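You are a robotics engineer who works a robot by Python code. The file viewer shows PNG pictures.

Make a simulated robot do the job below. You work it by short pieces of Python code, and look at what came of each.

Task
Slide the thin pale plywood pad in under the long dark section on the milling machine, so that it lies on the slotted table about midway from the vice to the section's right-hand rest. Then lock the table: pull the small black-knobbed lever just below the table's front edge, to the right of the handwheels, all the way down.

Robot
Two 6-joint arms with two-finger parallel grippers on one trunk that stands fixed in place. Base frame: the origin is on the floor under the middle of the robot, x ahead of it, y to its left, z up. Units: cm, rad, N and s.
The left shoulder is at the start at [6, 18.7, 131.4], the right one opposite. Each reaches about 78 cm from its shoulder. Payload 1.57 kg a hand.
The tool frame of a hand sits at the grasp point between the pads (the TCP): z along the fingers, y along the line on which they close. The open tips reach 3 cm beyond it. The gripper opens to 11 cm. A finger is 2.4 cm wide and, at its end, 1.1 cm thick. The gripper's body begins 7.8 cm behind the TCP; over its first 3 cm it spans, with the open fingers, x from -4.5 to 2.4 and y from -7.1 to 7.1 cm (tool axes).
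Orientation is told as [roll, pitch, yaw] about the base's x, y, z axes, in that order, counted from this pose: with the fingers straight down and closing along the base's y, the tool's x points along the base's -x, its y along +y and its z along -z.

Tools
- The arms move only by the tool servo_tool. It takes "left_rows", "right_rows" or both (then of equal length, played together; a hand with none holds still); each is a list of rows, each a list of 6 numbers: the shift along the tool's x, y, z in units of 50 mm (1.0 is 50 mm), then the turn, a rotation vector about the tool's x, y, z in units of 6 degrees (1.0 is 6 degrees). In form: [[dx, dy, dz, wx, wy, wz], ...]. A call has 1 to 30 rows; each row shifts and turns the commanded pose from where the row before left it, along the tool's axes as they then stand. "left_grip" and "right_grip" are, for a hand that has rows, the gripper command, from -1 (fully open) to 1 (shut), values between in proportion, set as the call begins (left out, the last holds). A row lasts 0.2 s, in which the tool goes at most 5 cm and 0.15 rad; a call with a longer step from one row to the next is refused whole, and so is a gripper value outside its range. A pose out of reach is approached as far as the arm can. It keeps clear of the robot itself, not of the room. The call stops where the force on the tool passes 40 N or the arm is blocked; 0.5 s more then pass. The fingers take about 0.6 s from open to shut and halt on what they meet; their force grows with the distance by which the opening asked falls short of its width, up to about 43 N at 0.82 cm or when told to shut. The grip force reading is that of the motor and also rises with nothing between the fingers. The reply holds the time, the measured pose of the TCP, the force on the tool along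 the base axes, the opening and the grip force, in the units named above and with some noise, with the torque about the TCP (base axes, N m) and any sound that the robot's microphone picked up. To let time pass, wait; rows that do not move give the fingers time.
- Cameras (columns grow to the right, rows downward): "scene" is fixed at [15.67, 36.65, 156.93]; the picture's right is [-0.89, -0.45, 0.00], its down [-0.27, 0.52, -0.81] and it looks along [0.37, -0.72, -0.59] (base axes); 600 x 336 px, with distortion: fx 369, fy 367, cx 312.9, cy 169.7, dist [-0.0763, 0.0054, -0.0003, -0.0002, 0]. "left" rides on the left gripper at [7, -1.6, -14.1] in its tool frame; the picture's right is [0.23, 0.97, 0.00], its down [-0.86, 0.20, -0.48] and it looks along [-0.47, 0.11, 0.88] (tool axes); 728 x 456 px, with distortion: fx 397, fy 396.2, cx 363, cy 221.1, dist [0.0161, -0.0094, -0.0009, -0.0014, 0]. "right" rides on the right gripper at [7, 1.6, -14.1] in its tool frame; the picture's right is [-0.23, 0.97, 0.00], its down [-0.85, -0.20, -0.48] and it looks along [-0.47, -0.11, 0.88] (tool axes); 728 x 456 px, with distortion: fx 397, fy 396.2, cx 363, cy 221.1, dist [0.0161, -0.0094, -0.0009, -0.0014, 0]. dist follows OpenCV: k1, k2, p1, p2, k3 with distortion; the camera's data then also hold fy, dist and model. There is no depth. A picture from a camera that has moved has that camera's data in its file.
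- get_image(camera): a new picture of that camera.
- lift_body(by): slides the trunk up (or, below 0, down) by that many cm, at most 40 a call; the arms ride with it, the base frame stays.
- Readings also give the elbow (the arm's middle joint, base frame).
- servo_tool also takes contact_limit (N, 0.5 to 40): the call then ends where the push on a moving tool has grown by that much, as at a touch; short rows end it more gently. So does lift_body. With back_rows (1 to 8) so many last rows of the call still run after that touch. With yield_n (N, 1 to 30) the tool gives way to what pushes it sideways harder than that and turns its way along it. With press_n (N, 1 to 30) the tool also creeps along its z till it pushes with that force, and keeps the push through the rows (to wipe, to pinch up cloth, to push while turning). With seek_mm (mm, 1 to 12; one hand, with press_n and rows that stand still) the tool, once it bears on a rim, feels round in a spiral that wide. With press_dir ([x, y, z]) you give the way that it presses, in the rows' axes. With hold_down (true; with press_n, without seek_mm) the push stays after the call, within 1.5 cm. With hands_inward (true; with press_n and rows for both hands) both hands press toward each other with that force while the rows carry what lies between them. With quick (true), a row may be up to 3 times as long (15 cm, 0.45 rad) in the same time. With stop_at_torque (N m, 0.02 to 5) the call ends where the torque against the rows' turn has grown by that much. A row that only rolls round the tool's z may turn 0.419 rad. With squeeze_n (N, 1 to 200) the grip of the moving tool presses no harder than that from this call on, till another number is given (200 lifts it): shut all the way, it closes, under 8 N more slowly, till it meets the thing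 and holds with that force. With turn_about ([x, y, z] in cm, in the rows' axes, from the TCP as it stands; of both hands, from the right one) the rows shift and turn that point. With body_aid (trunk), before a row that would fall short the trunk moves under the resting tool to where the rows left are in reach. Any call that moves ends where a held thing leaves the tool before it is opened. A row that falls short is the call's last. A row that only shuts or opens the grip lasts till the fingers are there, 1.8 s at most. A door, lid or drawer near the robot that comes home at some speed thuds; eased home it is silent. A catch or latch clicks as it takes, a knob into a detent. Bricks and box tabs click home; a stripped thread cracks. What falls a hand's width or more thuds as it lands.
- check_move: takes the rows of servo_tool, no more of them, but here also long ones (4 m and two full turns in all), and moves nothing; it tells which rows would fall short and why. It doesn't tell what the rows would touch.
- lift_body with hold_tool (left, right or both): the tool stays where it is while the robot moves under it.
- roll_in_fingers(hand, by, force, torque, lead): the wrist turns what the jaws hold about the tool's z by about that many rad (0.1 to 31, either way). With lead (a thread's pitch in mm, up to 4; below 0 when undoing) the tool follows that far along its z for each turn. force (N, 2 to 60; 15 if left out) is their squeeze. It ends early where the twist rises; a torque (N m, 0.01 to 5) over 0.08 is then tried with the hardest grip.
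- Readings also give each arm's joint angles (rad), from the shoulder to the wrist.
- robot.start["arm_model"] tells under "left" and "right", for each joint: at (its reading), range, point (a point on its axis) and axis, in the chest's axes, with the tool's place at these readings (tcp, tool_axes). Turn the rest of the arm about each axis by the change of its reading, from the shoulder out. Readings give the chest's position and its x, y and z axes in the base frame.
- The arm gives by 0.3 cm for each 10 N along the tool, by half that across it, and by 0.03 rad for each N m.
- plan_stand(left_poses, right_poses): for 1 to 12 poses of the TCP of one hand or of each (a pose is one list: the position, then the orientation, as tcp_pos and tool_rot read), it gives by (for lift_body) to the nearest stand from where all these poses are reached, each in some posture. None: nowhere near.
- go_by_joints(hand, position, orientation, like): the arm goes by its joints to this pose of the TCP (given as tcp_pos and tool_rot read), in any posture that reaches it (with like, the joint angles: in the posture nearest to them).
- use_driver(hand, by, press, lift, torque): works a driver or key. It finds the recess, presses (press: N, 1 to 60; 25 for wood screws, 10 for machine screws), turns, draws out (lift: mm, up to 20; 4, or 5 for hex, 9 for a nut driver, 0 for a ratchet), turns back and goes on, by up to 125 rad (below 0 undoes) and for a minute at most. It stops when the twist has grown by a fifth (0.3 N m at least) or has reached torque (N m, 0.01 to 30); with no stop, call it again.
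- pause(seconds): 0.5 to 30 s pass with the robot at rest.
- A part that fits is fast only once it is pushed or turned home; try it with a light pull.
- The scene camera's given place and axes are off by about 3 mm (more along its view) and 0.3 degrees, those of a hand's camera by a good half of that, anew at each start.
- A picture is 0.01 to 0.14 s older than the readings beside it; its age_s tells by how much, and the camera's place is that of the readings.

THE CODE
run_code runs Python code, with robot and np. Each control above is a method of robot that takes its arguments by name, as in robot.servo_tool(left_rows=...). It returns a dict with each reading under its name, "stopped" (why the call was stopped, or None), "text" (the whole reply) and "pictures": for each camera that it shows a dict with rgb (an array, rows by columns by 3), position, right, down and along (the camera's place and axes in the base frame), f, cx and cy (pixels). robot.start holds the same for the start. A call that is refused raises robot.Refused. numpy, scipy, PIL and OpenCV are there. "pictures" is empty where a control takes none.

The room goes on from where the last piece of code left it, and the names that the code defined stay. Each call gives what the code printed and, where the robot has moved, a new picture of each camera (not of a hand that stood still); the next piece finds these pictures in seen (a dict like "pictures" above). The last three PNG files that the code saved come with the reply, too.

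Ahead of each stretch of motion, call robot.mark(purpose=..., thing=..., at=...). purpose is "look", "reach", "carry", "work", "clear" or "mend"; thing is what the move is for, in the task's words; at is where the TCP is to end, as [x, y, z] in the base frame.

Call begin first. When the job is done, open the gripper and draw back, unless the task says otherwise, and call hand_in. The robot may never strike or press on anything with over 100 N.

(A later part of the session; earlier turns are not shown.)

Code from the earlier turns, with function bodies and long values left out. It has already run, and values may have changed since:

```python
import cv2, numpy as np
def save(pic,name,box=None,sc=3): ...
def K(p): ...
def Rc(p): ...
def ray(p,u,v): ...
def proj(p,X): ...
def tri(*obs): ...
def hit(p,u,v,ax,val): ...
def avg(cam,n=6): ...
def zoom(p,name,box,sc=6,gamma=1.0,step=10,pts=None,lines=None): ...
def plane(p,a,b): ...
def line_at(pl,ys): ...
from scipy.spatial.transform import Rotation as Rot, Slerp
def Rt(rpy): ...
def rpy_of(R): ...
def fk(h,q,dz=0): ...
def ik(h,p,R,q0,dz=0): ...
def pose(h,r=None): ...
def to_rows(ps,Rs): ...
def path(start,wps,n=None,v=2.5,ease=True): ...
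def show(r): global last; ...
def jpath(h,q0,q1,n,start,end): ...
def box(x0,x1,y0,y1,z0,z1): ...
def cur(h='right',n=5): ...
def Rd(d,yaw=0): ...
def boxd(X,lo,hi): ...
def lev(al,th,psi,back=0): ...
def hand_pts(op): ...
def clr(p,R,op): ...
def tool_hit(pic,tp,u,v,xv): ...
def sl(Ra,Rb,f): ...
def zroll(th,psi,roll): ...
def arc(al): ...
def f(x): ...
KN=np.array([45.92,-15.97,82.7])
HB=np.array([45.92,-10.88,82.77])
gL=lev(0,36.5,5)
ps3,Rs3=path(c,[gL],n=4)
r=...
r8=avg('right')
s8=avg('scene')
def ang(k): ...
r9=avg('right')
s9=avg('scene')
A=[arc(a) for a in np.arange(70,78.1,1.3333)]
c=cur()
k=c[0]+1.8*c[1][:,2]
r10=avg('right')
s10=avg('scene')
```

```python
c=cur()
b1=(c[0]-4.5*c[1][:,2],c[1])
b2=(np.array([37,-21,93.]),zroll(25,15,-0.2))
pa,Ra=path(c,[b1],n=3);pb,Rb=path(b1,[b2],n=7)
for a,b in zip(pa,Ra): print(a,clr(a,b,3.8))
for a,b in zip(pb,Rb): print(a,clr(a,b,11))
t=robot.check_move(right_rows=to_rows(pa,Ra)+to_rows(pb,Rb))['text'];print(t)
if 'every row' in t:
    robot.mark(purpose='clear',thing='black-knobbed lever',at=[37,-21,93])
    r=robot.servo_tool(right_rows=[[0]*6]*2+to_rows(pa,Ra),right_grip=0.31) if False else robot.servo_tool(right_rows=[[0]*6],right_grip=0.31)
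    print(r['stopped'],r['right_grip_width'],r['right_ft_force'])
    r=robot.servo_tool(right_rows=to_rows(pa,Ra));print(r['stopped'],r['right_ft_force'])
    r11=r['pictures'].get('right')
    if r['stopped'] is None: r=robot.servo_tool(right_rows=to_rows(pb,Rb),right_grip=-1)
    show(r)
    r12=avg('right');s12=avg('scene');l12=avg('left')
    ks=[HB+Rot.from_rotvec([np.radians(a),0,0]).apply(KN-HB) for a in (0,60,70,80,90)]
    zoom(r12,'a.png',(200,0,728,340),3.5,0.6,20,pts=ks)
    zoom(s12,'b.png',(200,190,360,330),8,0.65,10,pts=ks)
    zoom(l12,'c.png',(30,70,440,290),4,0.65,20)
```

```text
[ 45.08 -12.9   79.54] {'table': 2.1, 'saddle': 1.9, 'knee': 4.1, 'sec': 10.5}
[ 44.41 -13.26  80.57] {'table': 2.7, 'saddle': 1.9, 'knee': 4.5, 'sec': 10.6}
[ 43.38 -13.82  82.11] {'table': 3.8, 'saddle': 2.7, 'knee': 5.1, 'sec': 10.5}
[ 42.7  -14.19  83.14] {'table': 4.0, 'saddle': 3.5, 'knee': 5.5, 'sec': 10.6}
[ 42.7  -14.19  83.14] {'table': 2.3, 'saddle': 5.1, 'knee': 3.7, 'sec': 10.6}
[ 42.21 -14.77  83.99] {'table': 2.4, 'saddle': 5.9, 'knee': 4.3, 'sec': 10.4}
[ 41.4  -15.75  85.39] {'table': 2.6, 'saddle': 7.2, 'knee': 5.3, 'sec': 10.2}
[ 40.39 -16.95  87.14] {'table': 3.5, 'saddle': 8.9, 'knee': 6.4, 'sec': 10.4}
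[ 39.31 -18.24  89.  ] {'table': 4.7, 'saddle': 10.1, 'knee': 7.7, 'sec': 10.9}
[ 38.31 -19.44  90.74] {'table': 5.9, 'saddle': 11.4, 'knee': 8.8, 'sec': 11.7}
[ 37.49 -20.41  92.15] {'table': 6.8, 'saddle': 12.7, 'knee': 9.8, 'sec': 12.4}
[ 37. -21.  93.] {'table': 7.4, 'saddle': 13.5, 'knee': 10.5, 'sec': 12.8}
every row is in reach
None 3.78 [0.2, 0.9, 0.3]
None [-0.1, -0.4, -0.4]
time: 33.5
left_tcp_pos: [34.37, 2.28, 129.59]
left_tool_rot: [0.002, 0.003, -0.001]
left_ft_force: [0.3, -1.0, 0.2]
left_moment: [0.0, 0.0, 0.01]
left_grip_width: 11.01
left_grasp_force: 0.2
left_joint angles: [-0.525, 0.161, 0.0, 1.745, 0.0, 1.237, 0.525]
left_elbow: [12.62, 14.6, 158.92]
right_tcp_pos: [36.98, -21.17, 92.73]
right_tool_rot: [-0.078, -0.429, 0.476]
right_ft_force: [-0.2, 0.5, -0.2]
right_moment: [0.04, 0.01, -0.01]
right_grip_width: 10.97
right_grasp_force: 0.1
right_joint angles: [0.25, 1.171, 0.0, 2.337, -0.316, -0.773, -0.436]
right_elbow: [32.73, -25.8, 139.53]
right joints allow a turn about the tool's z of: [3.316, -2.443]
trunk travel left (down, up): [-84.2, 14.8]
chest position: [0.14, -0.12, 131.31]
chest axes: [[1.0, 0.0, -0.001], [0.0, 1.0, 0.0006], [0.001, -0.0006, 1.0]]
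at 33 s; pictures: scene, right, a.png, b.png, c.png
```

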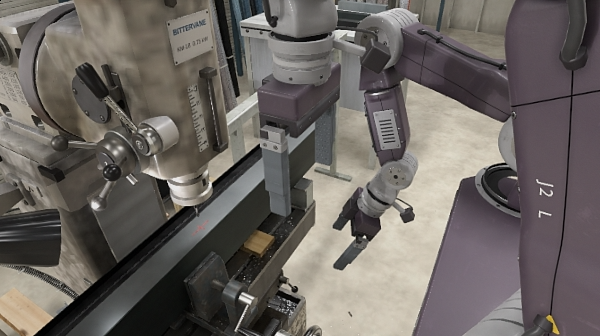

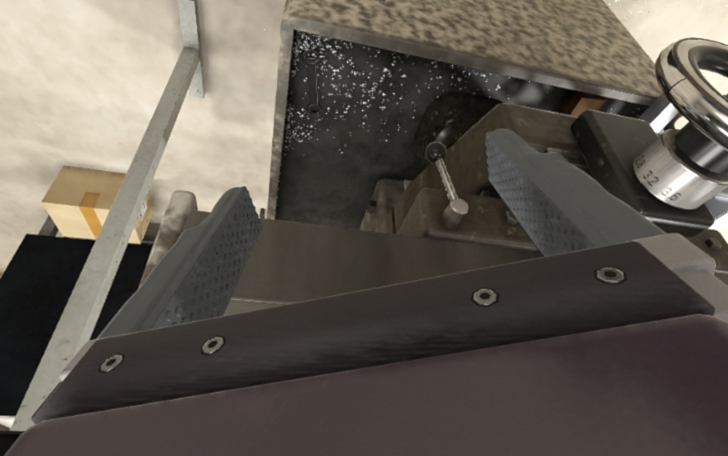

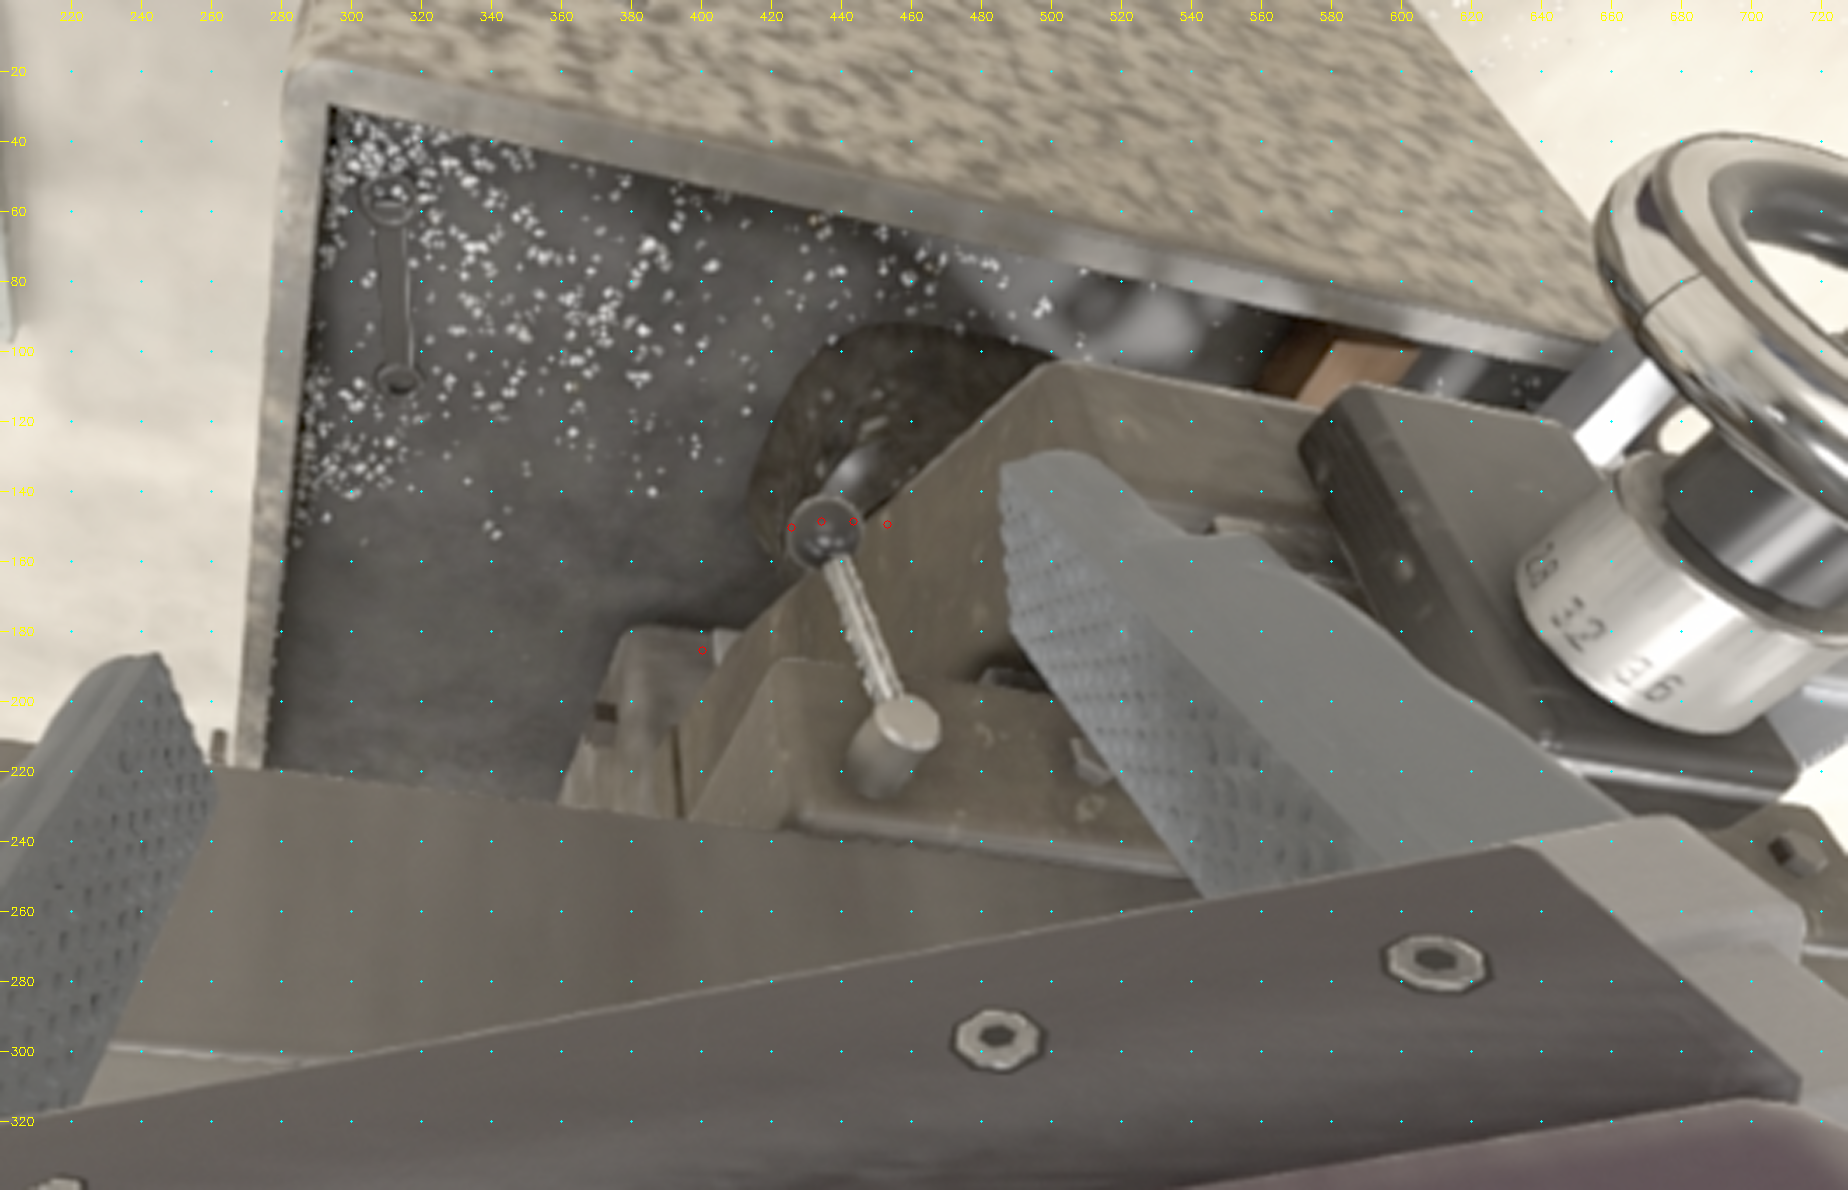

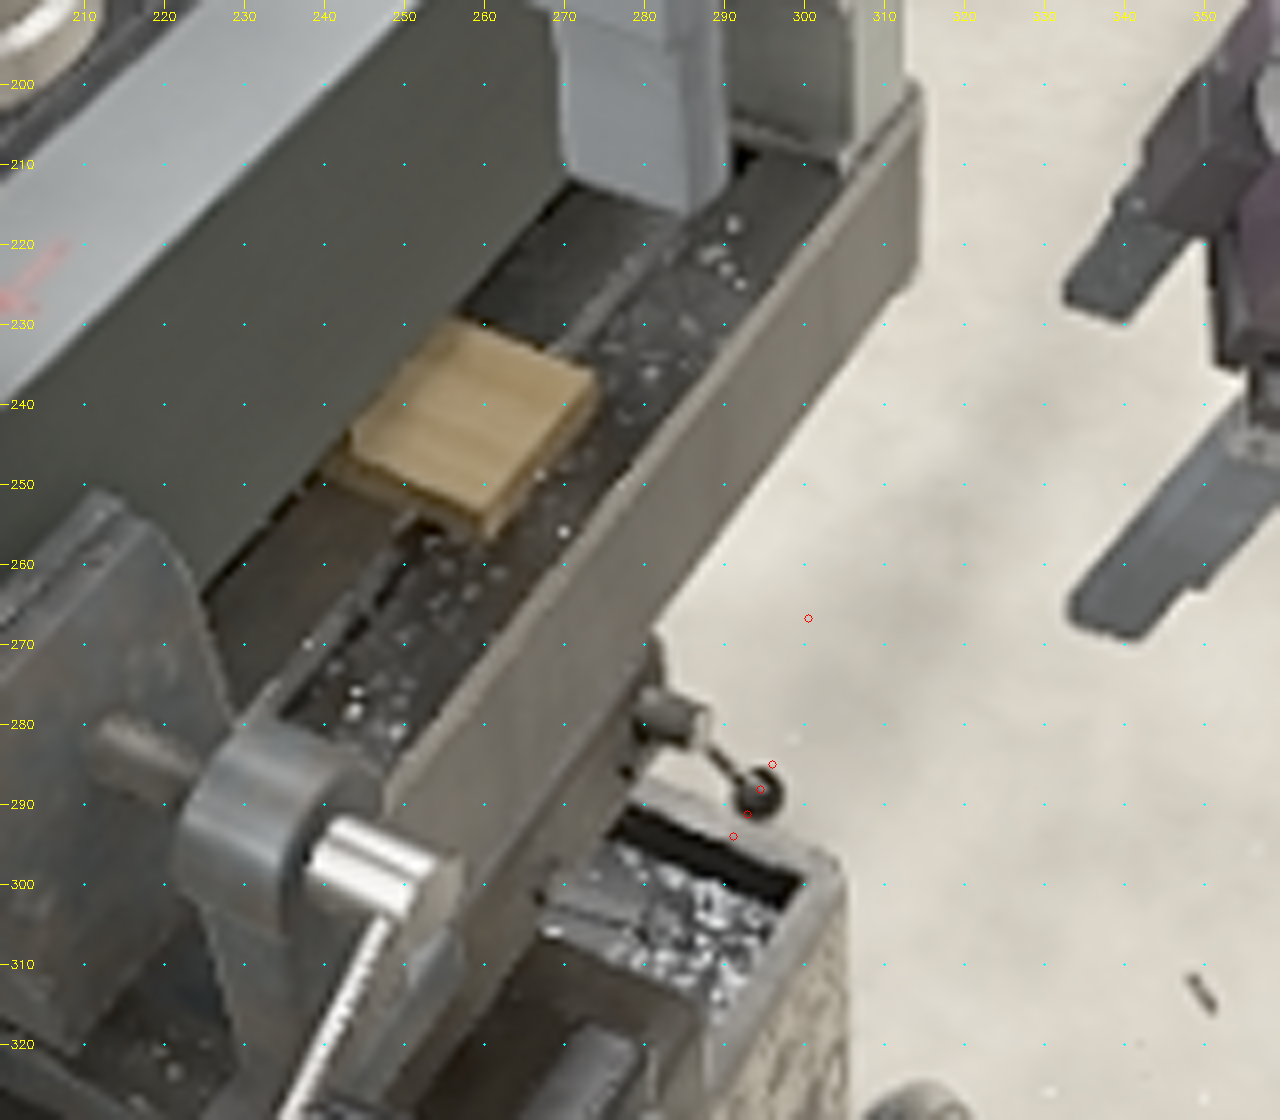

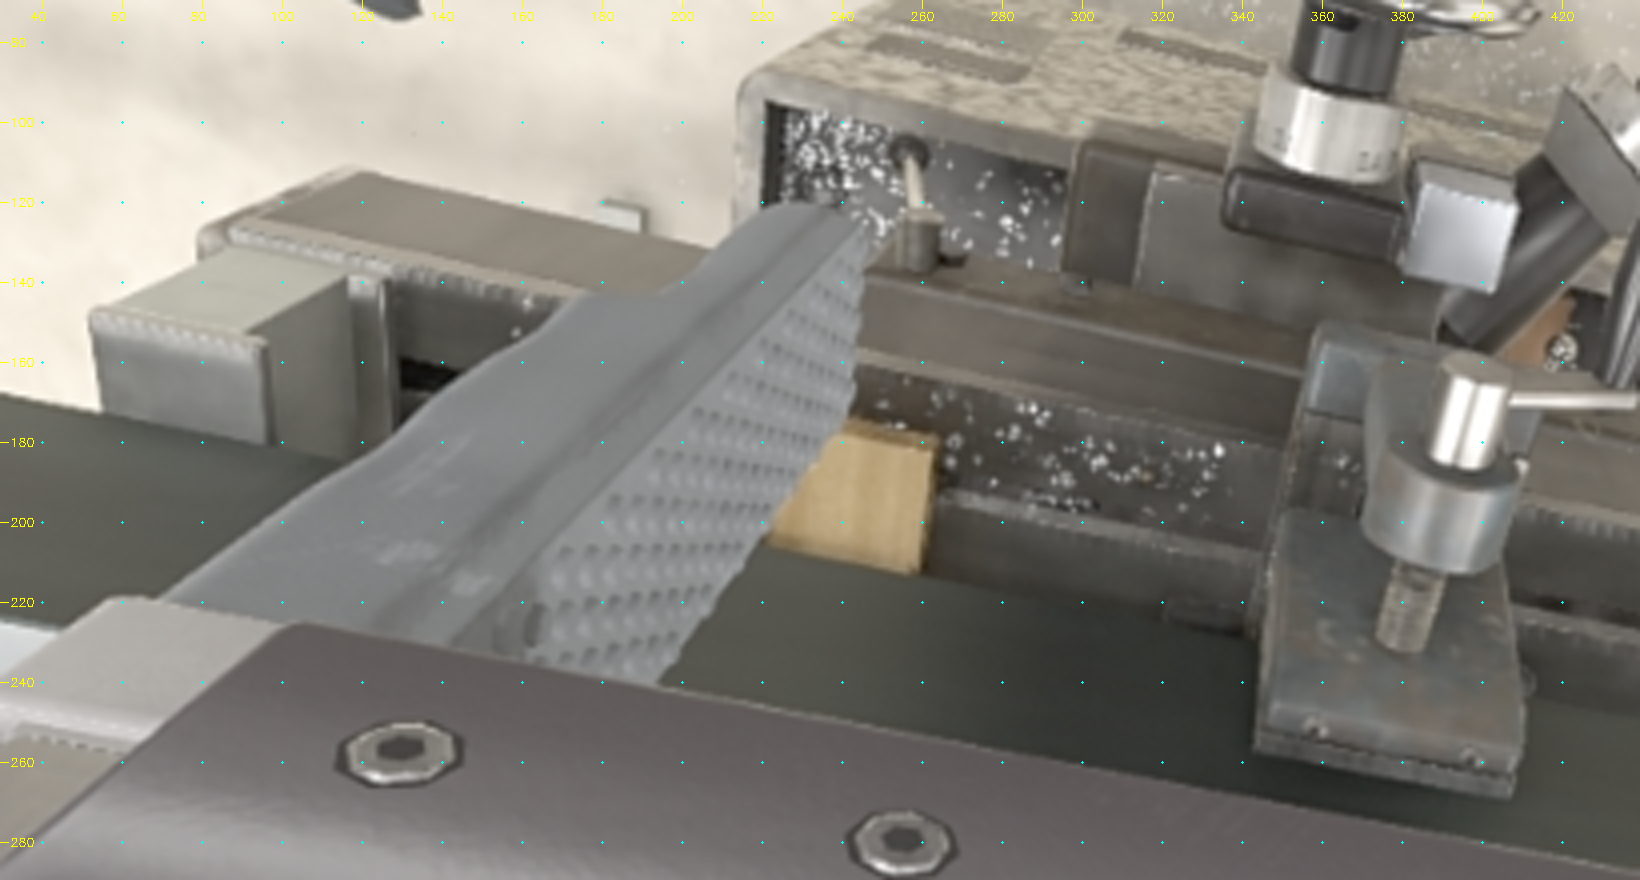

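Request:
hand_in()

```text
Handed in.
```

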